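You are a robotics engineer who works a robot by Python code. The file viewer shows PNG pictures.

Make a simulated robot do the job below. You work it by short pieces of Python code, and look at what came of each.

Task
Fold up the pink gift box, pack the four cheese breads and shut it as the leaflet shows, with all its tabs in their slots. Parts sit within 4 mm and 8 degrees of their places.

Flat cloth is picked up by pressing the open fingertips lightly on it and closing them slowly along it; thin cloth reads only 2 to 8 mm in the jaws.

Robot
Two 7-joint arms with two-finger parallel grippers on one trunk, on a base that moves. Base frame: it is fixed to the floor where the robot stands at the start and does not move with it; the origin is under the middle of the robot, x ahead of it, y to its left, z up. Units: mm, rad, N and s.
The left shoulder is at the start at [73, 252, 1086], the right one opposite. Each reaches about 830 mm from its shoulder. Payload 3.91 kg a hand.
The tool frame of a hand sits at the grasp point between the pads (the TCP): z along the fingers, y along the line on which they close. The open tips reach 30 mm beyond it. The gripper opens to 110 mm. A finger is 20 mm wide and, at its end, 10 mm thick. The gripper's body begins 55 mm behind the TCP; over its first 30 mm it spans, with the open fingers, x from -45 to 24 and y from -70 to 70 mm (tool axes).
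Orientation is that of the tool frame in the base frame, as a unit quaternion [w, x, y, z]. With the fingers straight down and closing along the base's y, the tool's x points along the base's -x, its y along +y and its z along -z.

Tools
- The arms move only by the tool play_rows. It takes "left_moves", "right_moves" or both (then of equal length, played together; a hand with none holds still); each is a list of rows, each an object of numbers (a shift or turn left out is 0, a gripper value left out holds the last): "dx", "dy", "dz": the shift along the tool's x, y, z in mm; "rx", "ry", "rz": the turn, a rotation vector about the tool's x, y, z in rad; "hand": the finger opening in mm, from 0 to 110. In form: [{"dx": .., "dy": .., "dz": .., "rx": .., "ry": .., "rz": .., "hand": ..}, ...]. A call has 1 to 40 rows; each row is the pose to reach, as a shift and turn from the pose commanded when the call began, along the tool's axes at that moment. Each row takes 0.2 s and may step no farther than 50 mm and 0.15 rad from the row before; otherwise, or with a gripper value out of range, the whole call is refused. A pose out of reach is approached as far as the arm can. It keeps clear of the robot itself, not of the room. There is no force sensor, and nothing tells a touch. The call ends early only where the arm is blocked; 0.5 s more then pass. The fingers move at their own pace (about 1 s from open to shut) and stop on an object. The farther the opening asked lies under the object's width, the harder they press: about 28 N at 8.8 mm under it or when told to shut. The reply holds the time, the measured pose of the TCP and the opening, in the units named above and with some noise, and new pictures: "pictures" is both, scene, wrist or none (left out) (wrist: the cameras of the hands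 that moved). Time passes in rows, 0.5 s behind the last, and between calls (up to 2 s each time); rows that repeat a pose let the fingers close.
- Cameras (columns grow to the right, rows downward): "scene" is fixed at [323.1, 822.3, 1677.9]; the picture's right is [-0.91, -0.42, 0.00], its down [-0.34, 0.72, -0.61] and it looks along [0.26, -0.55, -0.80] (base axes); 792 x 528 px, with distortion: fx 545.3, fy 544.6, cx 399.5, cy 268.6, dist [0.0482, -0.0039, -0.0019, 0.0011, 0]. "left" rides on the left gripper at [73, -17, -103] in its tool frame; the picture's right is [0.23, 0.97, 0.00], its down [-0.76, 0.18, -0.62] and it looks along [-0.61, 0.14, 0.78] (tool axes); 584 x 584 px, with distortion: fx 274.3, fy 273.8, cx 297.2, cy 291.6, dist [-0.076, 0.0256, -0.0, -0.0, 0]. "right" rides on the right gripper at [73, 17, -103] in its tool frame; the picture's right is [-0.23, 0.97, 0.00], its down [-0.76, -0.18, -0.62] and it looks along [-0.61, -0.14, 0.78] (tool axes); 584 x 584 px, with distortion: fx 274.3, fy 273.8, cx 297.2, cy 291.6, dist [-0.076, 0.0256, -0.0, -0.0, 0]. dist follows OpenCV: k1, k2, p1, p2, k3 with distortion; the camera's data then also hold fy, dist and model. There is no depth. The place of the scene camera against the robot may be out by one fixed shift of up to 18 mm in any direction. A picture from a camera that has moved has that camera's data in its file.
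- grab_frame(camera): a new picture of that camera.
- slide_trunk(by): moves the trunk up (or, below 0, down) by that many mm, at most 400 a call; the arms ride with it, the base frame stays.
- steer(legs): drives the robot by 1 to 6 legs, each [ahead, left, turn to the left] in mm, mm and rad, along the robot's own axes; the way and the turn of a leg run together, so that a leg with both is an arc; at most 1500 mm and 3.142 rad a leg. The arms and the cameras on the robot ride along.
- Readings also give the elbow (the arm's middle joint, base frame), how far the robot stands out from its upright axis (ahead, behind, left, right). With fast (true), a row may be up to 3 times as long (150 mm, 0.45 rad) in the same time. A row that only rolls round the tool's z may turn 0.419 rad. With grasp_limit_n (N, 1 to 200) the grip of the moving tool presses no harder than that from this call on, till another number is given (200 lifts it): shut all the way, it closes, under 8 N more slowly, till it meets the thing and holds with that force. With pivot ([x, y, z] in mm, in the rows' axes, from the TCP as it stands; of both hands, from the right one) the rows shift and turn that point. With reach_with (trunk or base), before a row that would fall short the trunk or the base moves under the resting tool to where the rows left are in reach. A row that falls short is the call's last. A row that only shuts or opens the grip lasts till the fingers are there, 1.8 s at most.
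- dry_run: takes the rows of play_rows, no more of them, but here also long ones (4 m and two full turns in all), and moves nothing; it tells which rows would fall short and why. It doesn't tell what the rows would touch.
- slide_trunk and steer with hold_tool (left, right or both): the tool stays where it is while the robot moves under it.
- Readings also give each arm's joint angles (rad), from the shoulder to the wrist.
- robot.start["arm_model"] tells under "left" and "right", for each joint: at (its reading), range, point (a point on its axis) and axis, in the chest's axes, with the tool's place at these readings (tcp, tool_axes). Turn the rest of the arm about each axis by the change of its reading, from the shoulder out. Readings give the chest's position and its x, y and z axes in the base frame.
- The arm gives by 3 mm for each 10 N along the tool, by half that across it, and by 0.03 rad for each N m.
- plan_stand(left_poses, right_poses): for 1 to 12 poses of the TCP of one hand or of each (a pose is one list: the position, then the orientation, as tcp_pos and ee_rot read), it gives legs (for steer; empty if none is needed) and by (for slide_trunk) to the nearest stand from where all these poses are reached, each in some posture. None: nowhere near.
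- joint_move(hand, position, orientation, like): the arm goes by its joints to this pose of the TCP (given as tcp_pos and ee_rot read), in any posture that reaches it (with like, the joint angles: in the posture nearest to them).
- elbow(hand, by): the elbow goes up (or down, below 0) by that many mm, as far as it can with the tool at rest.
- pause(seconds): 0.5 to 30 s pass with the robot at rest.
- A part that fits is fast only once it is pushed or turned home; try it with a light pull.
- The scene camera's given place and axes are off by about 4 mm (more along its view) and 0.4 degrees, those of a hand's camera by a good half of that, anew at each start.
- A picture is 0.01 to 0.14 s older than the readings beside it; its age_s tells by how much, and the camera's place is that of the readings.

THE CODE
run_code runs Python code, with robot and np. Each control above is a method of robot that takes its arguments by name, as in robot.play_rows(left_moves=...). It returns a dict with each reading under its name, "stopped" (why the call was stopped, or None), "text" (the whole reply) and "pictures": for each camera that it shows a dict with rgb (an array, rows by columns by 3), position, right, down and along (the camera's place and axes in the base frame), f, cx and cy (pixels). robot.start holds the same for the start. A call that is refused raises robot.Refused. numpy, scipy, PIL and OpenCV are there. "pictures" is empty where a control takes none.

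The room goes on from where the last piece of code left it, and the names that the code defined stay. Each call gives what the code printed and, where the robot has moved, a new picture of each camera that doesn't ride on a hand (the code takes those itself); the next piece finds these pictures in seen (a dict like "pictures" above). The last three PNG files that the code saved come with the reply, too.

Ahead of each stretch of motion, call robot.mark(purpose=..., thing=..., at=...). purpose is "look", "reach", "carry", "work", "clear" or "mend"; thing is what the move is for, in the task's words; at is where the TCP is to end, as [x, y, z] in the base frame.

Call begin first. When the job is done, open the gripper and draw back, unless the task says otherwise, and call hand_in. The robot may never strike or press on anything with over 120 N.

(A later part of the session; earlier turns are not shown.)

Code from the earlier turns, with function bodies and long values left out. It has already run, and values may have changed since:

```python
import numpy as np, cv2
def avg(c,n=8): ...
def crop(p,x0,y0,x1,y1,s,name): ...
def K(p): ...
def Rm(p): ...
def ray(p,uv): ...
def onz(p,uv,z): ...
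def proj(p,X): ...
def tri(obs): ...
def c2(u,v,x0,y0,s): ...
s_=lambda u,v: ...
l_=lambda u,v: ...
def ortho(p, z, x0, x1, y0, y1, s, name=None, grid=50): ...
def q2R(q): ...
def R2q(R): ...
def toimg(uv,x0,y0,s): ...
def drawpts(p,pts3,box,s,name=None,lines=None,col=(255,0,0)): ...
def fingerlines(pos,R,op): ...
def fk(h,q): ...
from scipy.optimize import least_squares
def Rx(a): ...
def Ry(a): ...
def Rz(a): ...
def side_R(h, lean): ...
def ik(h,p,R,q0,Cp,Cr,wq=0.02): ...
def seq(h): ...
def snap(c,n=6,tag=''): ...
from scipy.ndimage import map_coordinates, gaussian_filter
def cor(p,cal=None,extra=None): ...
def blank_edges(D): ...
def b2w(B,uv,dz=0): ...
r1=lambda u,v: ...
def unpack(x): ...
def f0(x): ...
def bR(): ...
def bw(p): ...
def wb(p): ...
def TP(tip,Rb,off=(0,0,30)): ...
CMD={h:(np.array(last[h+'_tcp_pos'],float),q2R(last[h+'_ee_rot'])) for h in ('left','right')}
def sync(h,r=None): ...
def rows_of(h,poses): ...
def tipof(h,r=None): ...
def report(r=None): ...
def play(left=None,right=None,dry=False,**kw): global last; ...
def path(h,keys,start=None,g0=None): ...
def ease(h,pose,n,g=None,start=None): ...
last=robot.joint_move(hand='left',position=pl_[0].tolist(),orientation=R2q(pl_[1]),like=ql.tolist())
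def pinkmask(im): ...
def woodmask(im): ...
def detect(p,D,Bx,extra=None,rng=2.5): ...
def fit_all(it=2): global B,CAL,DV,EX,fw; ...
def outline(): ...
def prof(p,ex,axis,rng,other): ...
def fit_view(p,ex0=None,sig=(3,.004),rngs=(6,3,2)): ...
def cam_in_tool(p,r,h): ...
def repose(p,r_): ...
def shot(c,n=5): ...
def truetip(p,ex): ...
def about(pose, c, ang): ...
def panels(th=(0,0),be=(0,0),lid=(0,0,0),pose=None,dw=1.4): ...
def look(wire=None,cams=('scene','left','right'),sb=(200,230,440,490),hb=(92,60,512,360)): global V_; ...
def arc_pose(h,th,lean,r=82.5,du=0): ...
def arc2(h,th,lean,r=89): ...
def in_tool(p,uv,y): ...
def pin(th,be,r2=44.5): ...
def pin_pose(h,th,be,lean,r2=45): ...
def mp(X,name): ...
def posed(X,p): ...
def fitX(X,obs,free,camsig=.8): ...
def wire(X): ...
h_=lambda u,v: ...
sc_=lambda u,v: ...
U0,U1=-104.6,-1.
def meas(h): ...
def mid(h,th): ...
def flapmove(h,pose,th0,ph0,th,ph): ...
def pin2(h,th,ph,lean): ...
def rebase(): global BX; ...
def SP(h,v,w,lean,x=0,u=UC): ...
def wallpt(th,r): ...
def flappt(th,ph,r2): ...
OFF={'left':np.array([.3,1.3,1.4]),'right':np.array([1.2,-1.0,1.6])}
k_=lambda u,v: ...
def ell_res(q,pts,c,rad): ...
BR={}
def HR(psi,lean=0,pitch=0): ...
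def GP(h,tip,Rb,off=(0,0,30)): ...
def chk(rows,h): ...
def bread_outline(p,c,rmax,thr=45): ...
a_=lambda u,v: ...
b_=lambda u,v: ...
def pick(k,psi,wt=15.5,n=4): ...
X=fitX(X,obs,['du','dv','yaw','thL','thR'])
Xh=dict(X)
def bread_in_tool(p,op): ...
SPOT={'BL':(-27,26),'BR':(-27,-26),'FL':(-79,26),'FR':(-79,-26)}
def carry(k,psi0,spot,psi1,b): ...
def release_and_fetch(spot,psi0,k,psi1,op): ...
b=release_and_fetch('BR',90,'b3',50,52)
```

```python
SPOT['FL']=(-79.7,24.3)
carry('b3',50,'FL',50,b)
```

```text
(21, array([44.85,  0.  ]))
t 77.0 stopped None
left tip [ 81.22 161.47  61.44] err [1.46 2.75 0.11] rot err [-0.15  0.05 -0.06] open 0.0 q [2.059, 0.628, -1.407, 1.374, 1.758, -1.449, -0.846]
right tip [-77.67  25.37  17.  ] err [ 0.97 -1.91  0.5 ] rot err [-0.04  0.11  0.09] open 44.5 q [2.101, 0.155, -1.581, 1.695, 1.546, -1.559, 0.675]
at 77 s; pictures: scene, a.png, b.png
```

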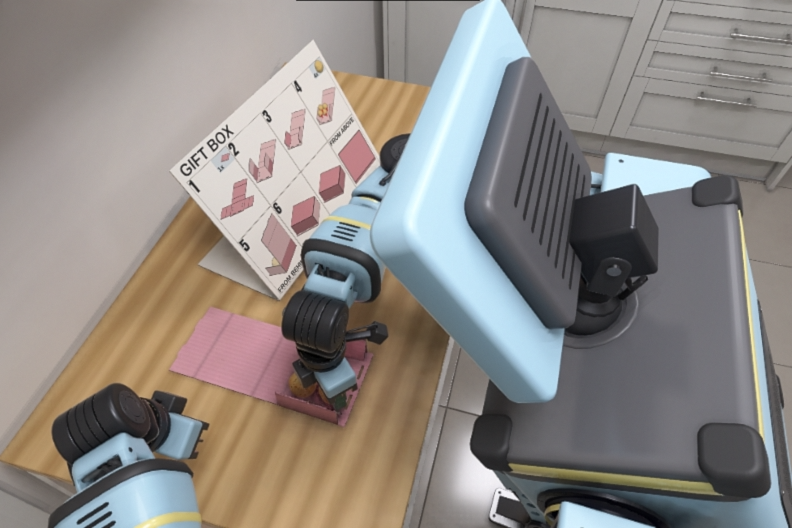

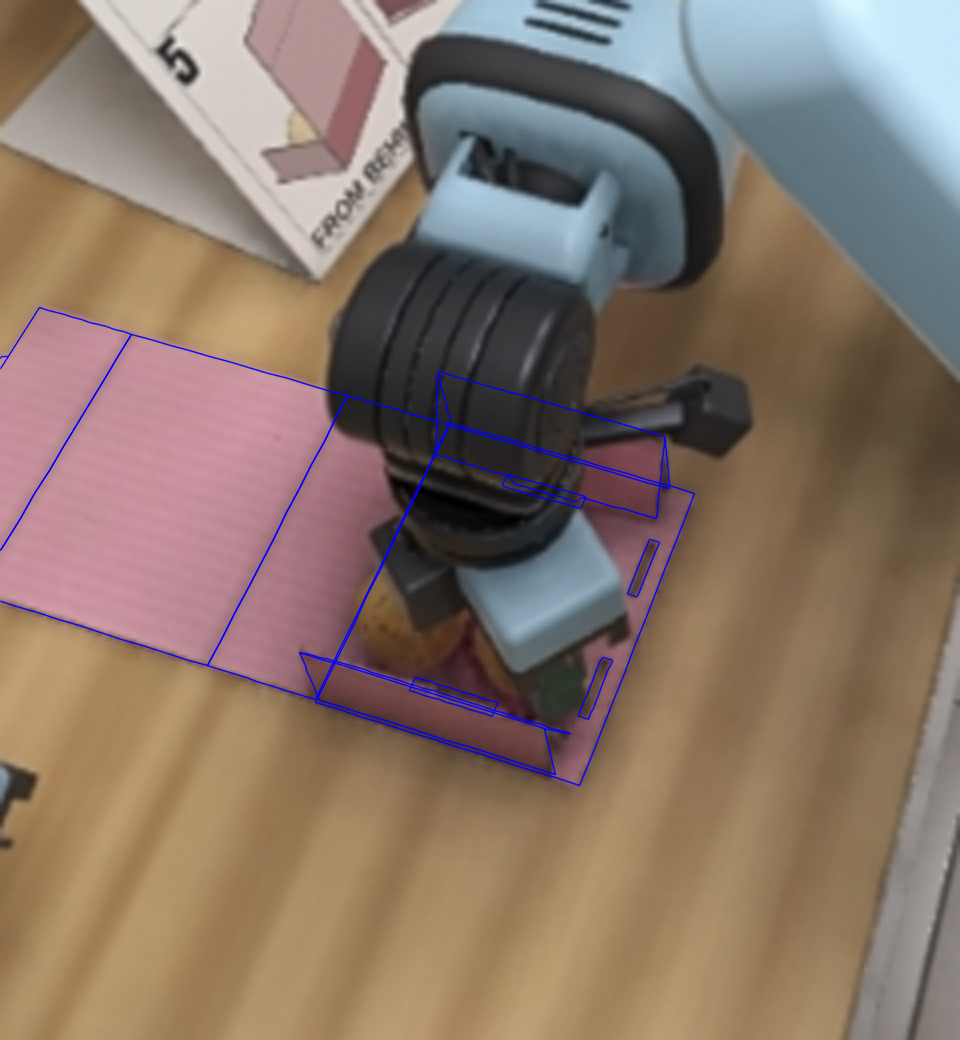

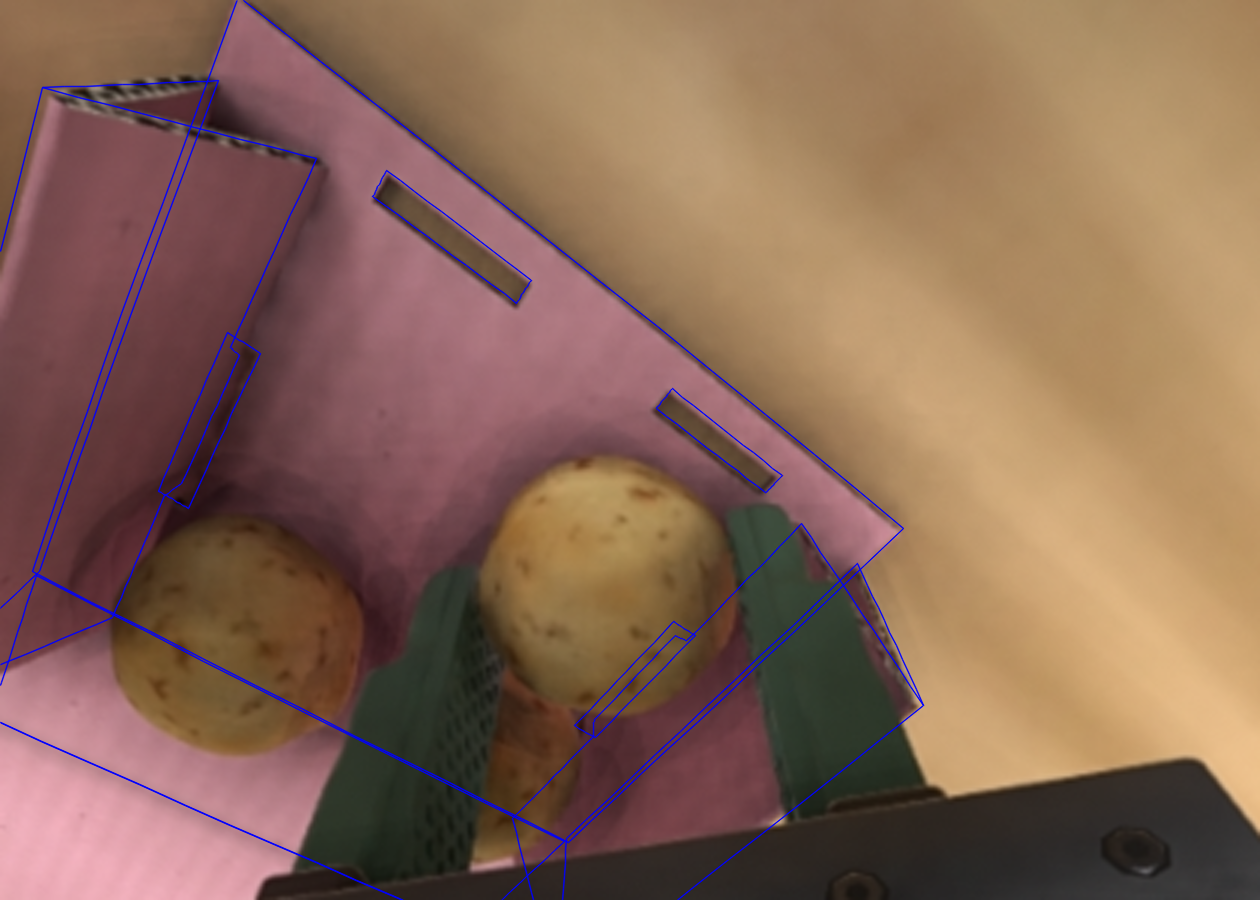

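```python
b=release_and_fetch('FL',50,'b1',-5,49)
```

```text
(21, array([47.44,  0.08]))
t 78.3 stopped None
left tip [ 79.39 160.5   61.74] err [-0.38  1.77  0.41] rot err [-0.15  0.05 -0.06] open 0.0 q [2.059, 0.628, -1.407, 1.372, 1.758, -1.449, -0.848]
right tip [-78.74  22.11  60.2 ] err [ 1.36 -1.39  0.7 ] rot err [0.   0.   0.09] open 48.4 q [2.155, 0.164, -1.518, 1.703, 1.609, -1.621, 0.677]
t 84.0 stopped None
left tip [ 79.3  160.61  61.84] err [-0.47  1.88  0.51] rot err [-0.15  0.05 -0.06] open 0.0 q [2.072, 0.63, -1.401, 1.375, 1.761, -1.457, -0.843]
right tip [-163.52 -528.68   15.  ] err [0.64 1.17 0.  ] rot err [ 0.01  0.11 -0.  ] open 44.4 q [1.963, 1.726, -1.454, 2.032, 1.573, -1.515, 0.405]
in tool [ 2.22 -0.27 24.78 21.77]
at 84 s; pictures: scene, a.png, b.png
```

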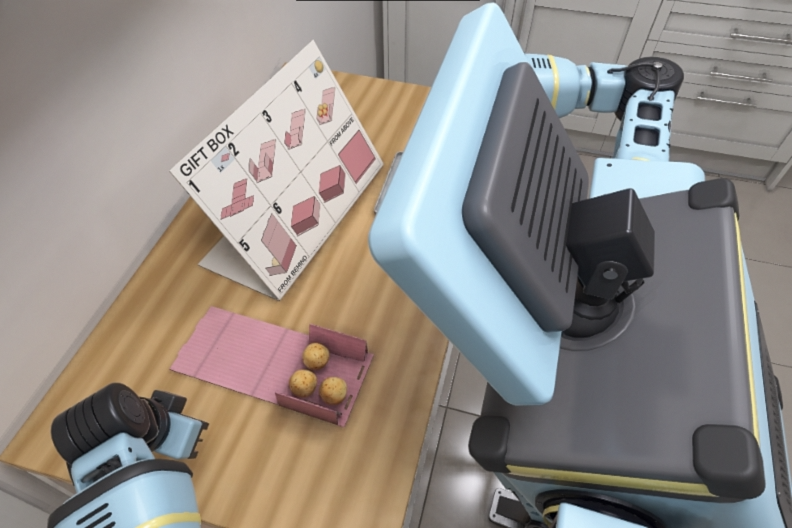

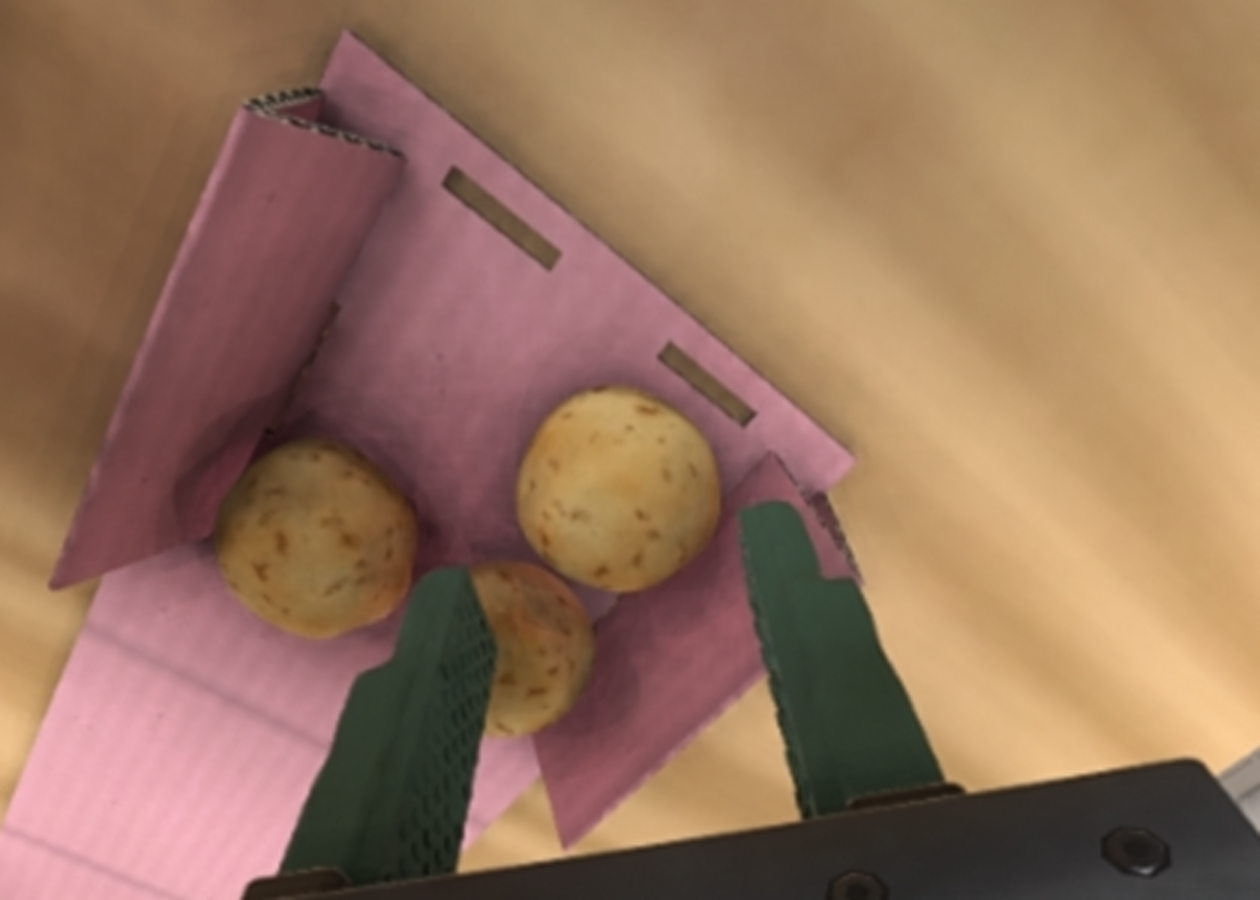

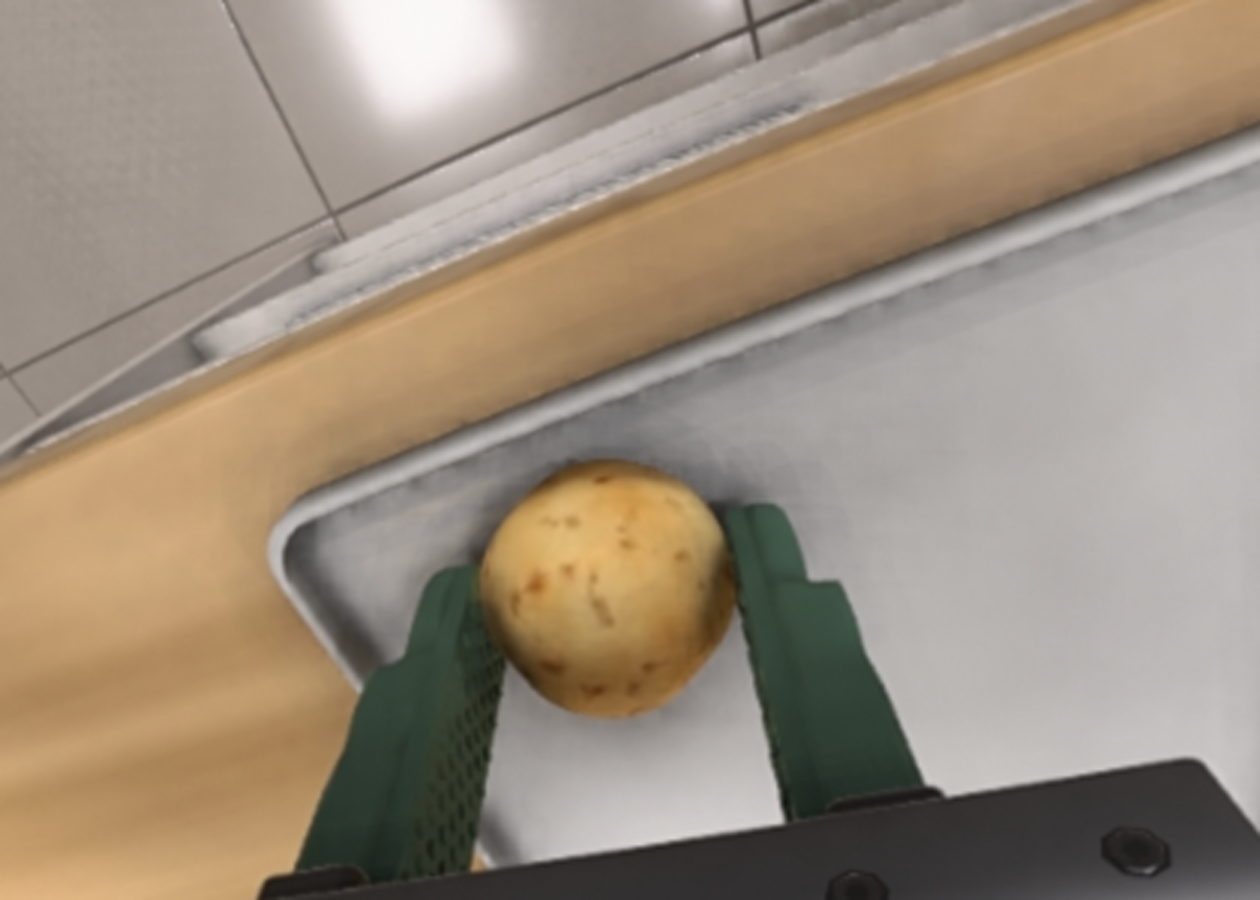

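```python
def bread_outline2(p,c,r0,r1):
    im=p['rgb'].astype(float); ch=(im[...,1]-im[...,2])/(im[...,1]+10); pts=[]
    for a in np.linspace(0,2*np.pi,60,endpoint=False):
        s=np.arange(r0,r1,.2); P_=np.array(c)+s[:,None]*[np.cos(a),np.sin(a)]
        v=map_coordinates(ch,[P_[:,1],P_[:,0]],order=1); i=np.argmax(v<.2)
        if i>2: pts.append(P_[i])
    return np.array(pts)
def fit_bread(views,c0):
    oo=[]
    for p in views:
        q=cor(p); c=proj(q,bw(c0)); rp=22.3*q['f']/np.linalg.norm(bw(c0)-q['position'])
        oo.append((q,bread_outline2(p,c,rp*.7,rp*1.5)))
    o=least_squares(lambda x:np.concatenate([ell_res(q,pts,bw(x[:3]),np.array([x[3],x[3],x[4]])) for q,pts in oo]+[[(x[4]-21)/1]]),np.r_[c0,22.3,21],loss='cauchy'); return o.x
Sx=shot('scene')
for k in ('BL','BR','FL'): print(k,fit_bread([Sx,V_['right']],np.r_[SPOT[k],21]))
```

```text
BL [-26.97  26.78  18.67  22.35  21.67]
BR [-27.2  -25.67  18.54  22.39  23.36]
FL [-78.8   23.67  17.66  22.55  21.46]
at 84 s; pictures: none, as the robot has not moved
```

```python
SPOT['FR']=(-79.7,-24.2)
carry('b1',-5,'FR',-50,np.array([1.6,0,25]))
```

```text
(20, array([47.27,  0.06]))
t 88.3 stopped None
left tip [ 79.29 160.51  61.84] err [-0.48  1.79  0.51] rot err [-0.15  0.05 -0.06] open 0.0 q [2.072, 0.63, -1.401, 1.375, 1.761, -1.459, -0.843]
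right tip [-78.  -24.2  15.8] err [ 0.96  0.08 -0.7 ] rot err [-0.11 -0.2   0.25] open 44.3 q [2.049, 0.304, -1.503, 1.829, 1.503, -1.634, 2.4]
at 88 s; pictures: scene, a.png, b.png
```

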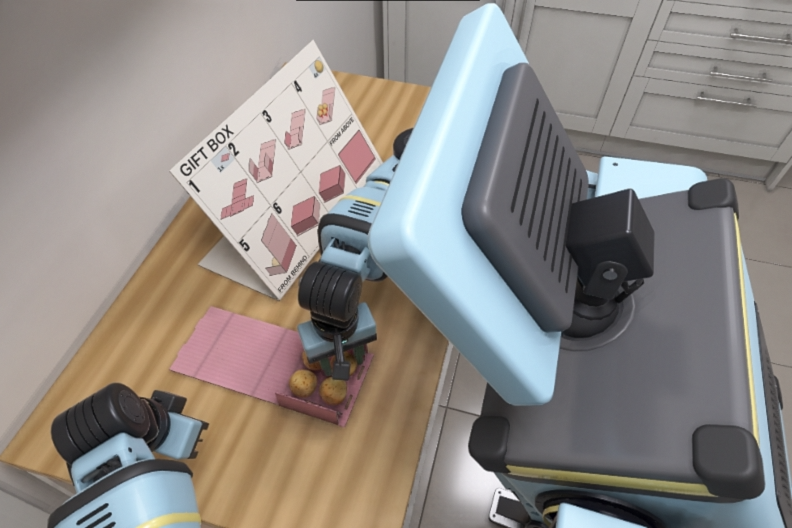

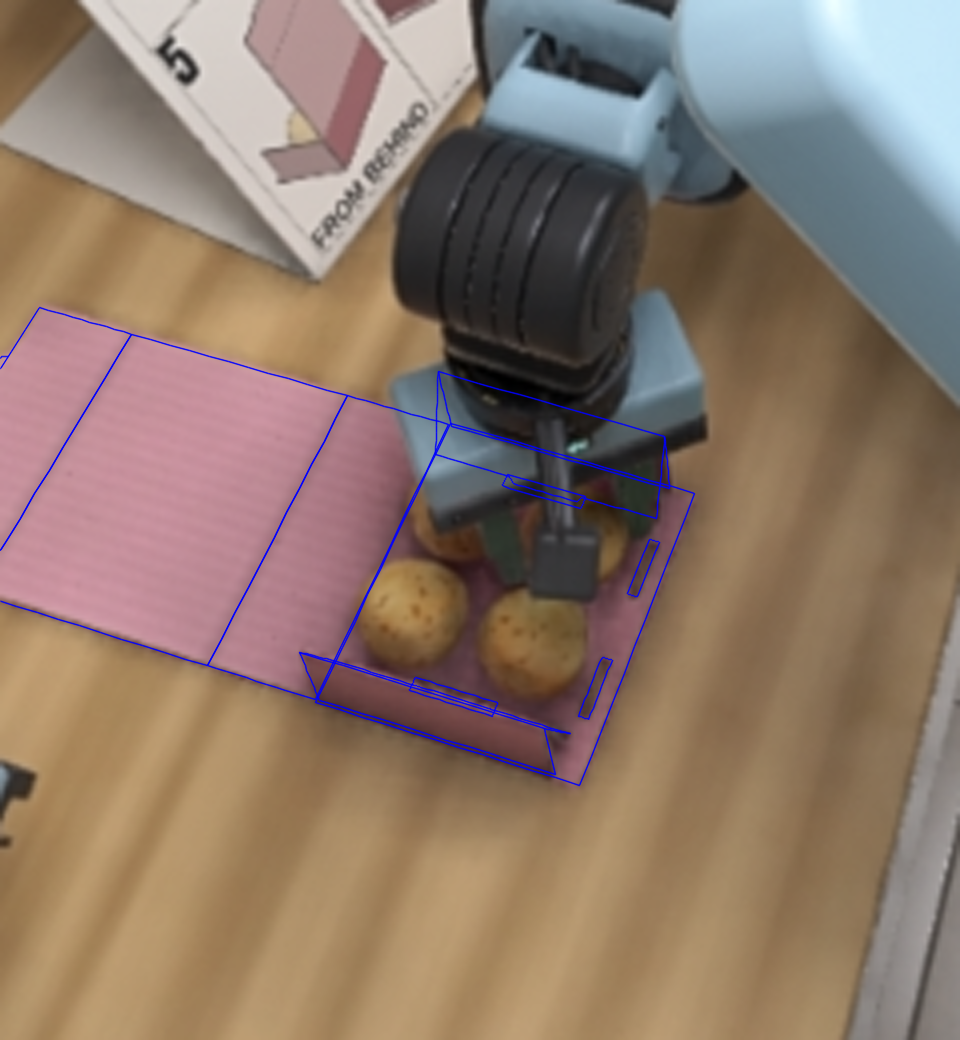

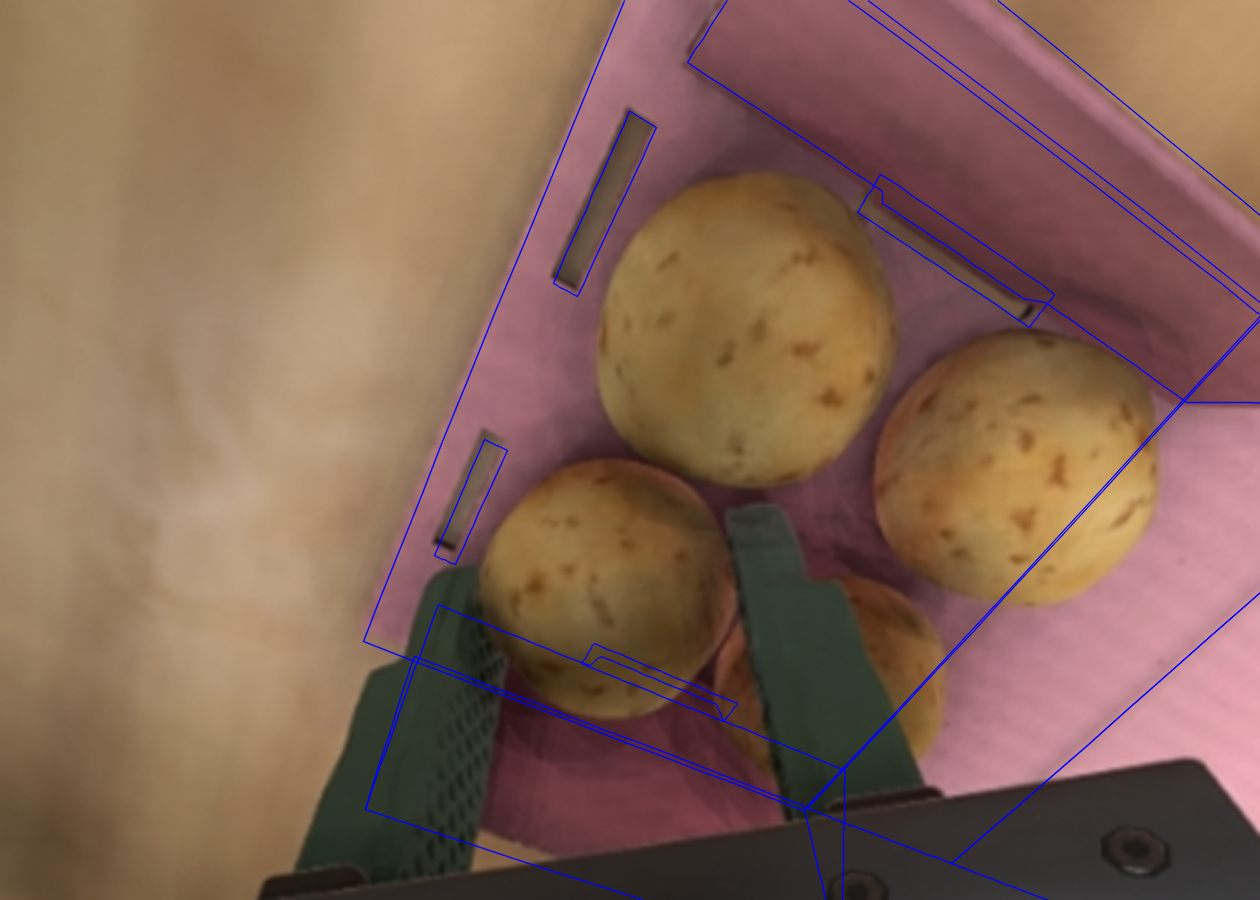

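```python
u,v=SPOT['FR']
OFF['right']=np.array([.8,-.9,.2]); OFF['left']=np.array([0,1.5,.4])
up=GP('right',(u+1,v-1,58),HR(-50))
robot.mark(purpose='clear',thing='last cheese bread',at=up[0].tolist())
play(right=[CMD['right']+(49,)]+ease('right',up,2,49))
rr=path('right',[(2,GP('right',(-100,-16,64),HR(-35)),72),(4,GP('right',(-124,0,44),HR(-3)),72),(3,GP('right',(-112,0,10),HR(0)),72)])
IN=(-9.3,0,30)
ll=path('left',[(5,GP('left',(86,92,30),side_R('left',4),IN),0),(4,GP('left',(88,74,6),side_R('left',-2),IN),0)])
print(chk(rr,'right'),chk(ll,'left'))
play(left=ll,right=rr,dry=True)
robot.mark(purpose='reach',thing='front lip and lid strip of the gift box',at=rr[-1][0].tolist())
play(left=ll,right=rr)
look(wire(X))
```

```text
t 89.6 stopped None
left tip [ 79.3  160.61  61.84] err [-0.47  1.88  0.51] rot err [-0.15  0.05 -0.06] open 0.0 q [2.072, 0.63, -1.401, 1.375, 1.761, -1.459, -0.843]
right tip [-78.33 -25.17  58.1 ] err [ 1.06 -0.81  0.3 ] rot err [-0.11 -0.2  -0.22] open 49.1 q [2.107, 0.298, -1.442, 1.826, 1.574, -1.696, 2.414]
(9, array([15.1 ,  0.14])) (9, array([18.05,  0.06]))
every row is in reach
t 91.9 stopped None
left tip [89.09 83.26  7.22] err [1.16 1.53 1.29] rot err [-0.12  0.12  0.25] open 0.0 q [2.105, 0.253, -1.581, 1.175, 1.532, -1.573, -0.656]
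right tip [-111.03    0.12    9.3 ] err [ 1.72 -0.66 -0.5 ] rot err [-0.24 -0.1   0.04] open 72.3 q [2.04, 0.237, -1.522, 1.881, 1.492, -1.627, 1.649]
at 92 s; pictures: scene, a.png, b.png, c.png
```

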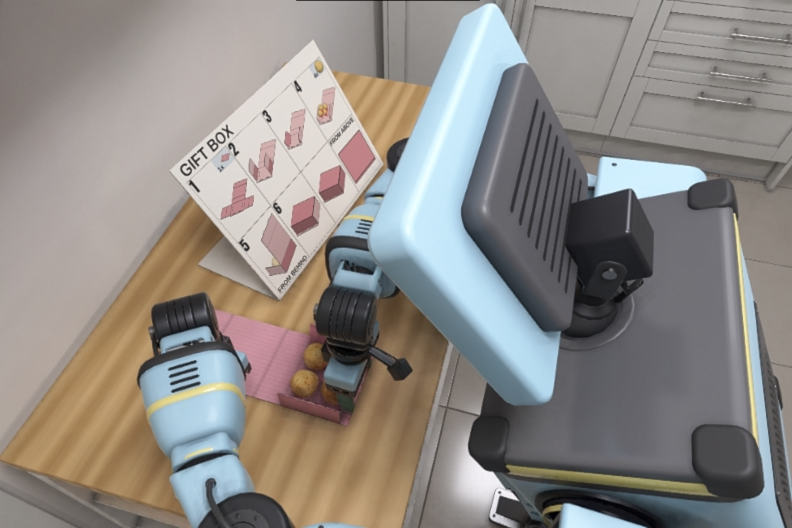

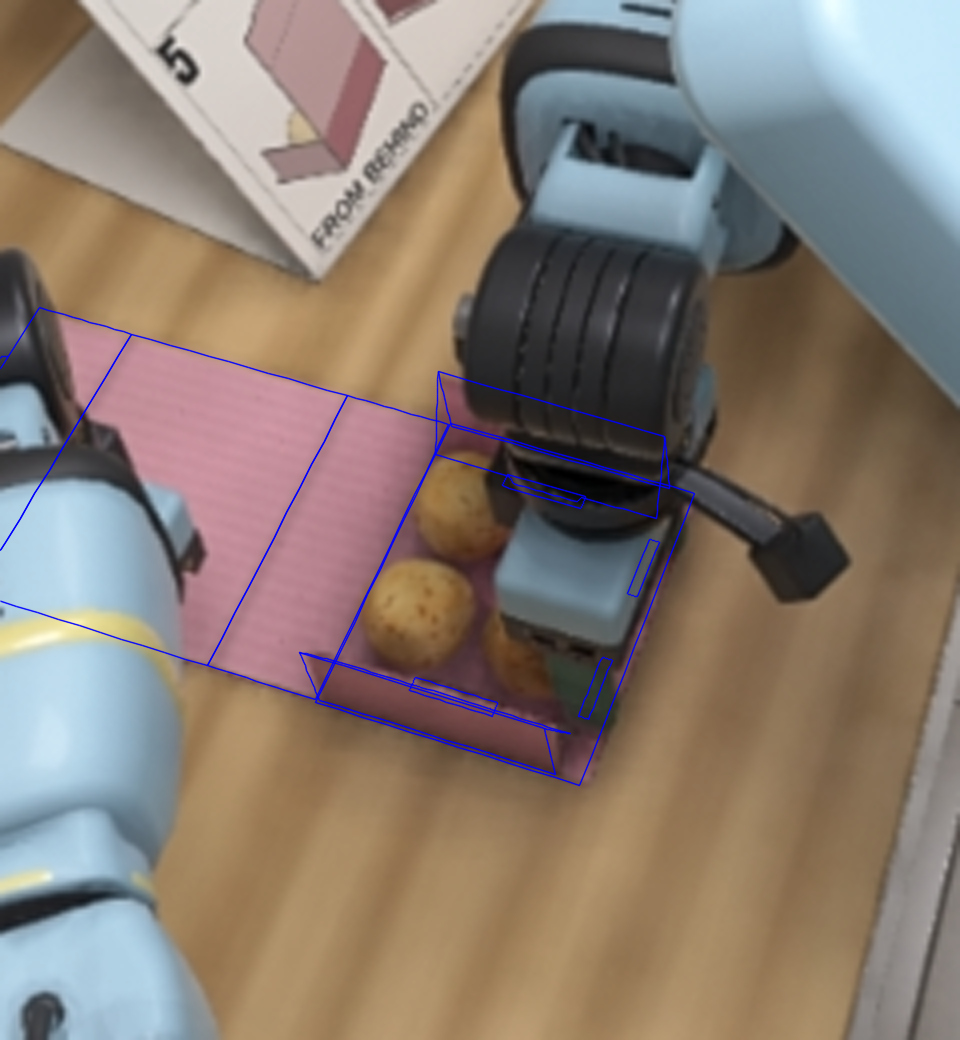

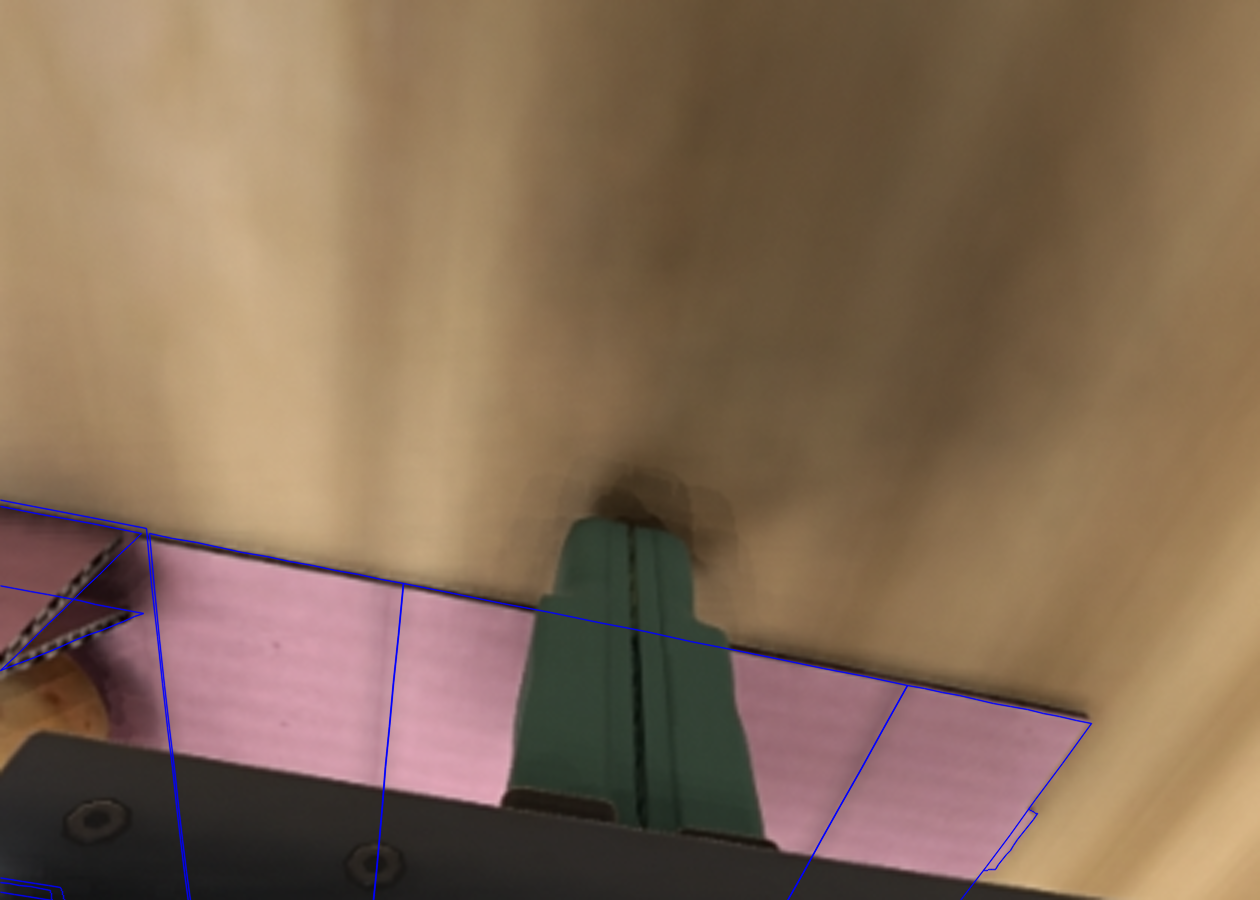

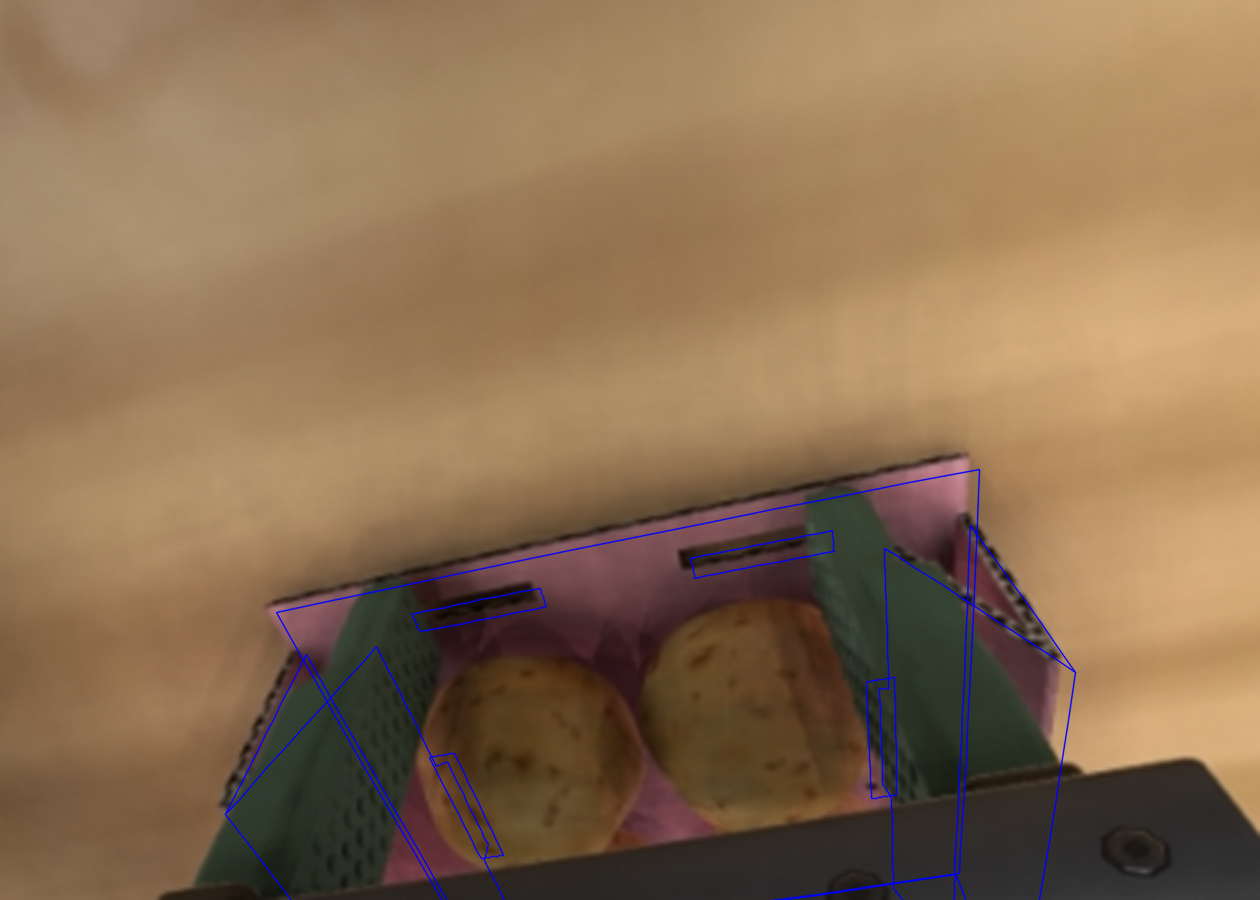

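```python
l,r_,s=V_['left'],V_['right'],V_['scene']
crop(s,270,330,390,440,9,'a.png'); crop(r_,160,195,460,360,4,'b.png')
obs=[(r_,('base',-115.7,69,1),h_(968,458)),(r_,('base',-115.7,-69,1),h_(268,606)),(r_,('base',-109,15,1),h_(679,551)),(r_,('base',-104.5,15,1),h_(683,569)),(r_,('base',-109,-15,1),h_(531,583)),(r_,('Lm',U0,0,-1),h_(1060,660)),(r_,('Rm',U0,0,-1),h_(221,805)),
(l,('front',68,47,1),h_(1087,719)),(l,('back',68,49.1,1),h_(397,586)),(l,('lid',68,108,1),h_(902,684)),(l,('Lw',U1,2,-1),h_(128,535))]
Y=fitX(X,obs,['du','dv','yaw','thL','thR'],1.2)
Y2=fitX(X,obs,['du','dv','yaw','thL','thR','dw','pitch','roll','a1'],1.2)
```

```text
{'du': -1.3, 'dv': -1.4, 'yaw': 0.5, 'thL': 91.0, 'thR': 91.9}
res [[ 0.2 -0.5  0.2  0.3 -0.5 -0.   0.1  0.5 -0.8 -0.1  0.3]
 [-0.   0.5 -0.3  0.2 -0.5 -0.   0.7  0.7  0.   0.1 -0.5]] cam [-0.03  1.52 -1.09 -0.2   0.25 -0.59]
{'du': -1.1, 'dv': -1.4, 'yaw': 0.5, 'thL': 90.7, 'thR': 92.0, 'dw': -1.3, 'pitch': -0.6, 'roll': 0.3, 'a1': -0.9}
res [[ 0.1 -0.1  0.2  0.3 -0.4 -0.  -0.   0.1 -0.5 -0.1  0.3]
 [ 0.4  0.3 -0.1  0.5 -0.4 -0.2 -0.2  0.1  0.2 -0.3 -0.1]] cam [-0.    0.41  0.03 -0.29 -0.25  0.09]
at 92 s; pictures: a.png, b.png
```

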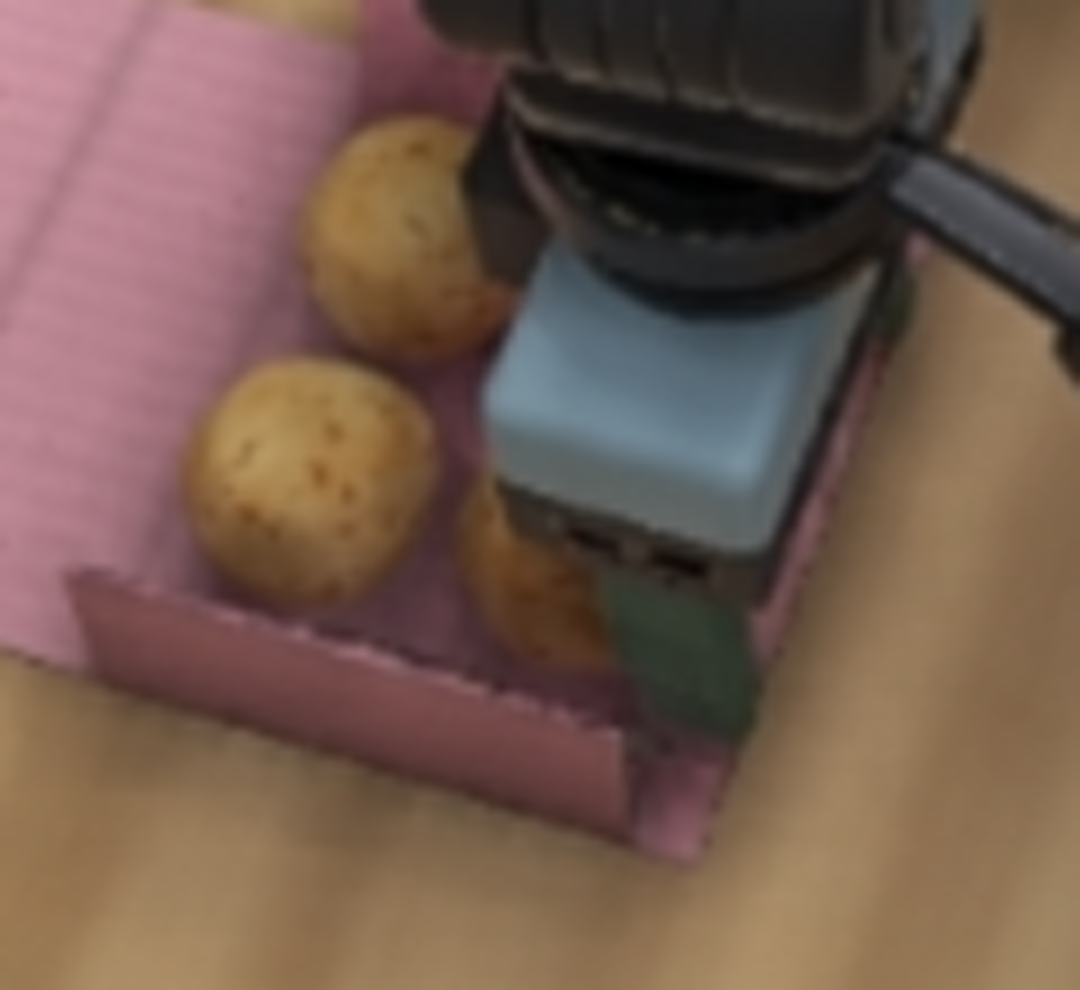

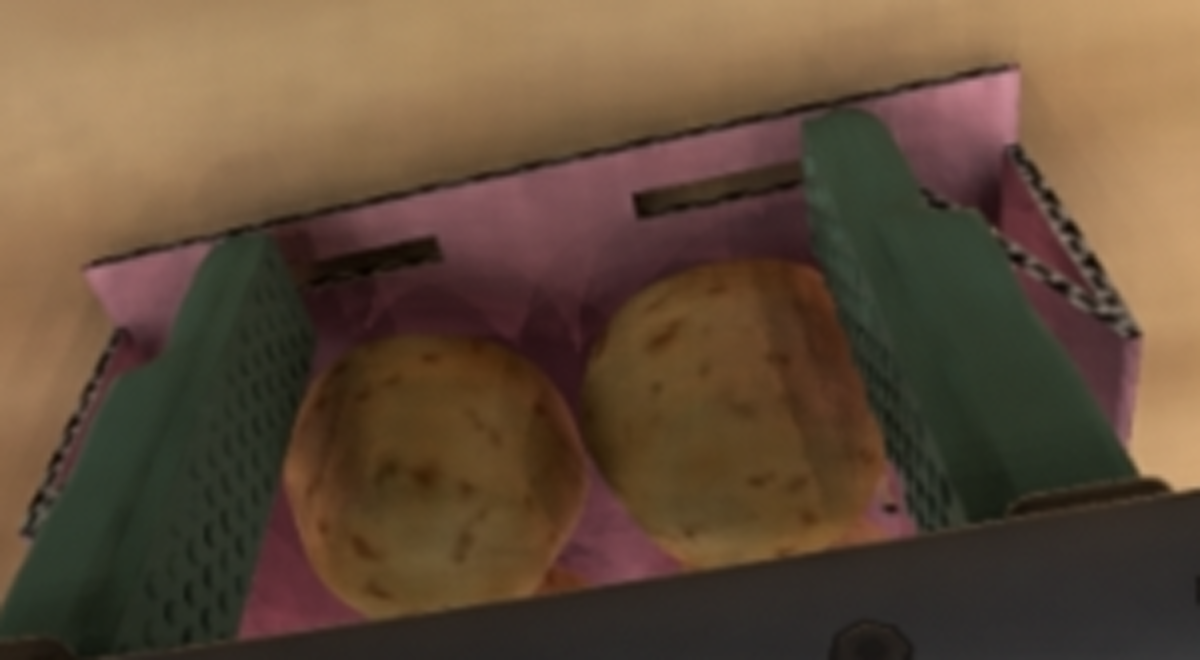

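```python
s9=lambda u,v:c2(u,v,270,330,9)
obs+=[(s,('base',-115.7,69,1),s9(700,858)),(s,('Lm',U0,0,-1),s9(622,735)),(s,('Lm',U1,0,-1),s9(63,573))]
X=fitX(X,obs,['du','dv','yaw','thL','thR'],1.2); rebase()
HOLD=GP('right',(-112,0,-2.3),HR(0))
rr=ease('right',HOLD,3,72)
ll=path('left',[(3,GP('left',(90,71,0),side_R('left',-2),IN),0),(1,GP('left',(90,68.5,-1),side_R('left',-2),IN),0),(2,GP('left',(90,63,-1),side_R('left',-2),IN),0)])
robot.mark(purpose='reach',thing='front lip and lid strip of the gift box',at=ll[-1][0].tolist())
play(left=ll,right=rr)
look(wire(X))
```

```text
{'du': -2.9, 'dv': -1.1, 'yaw': 0.5, 'thL': 90.6, 'thR': 91.9}
res [[-0.1 -0.4  0.1  0.2 -0.5  0.4  0.1  0.4 -1.  -0.2  0.1 -0.6 -0.6 -0.1]
 [-0.   0.5 -0.3  0.2 -0.5 -0.3  0.7  0.5 -0.  -0.1 -0.5  0.5 -0.4 -1.2]] cam [-0.18  0.25 -2.35 -1.68 -0.28 -0.97]
t 93.4 stopped None
left tip [91.09 75.84  0.83] err [1.01 4.83 1.89] rot err [ 0.42 -0.17  0.2 ] open 0.0 q [2.11, 0.232, -1.607, 1.164, 1.541, -1.553, -0.635]
right tip [-111.32    0.03    3.5 ] err [ 1.18 -0.85  6.  ] rot err [-0.04 -0.57 -0.6 ] open 72.3 q [2.03, 0.244, -1.529, 1.901, 1.473, -1.618, 1.665]
at 93 s; pictures: scene, a.png, b.png, c.png
```

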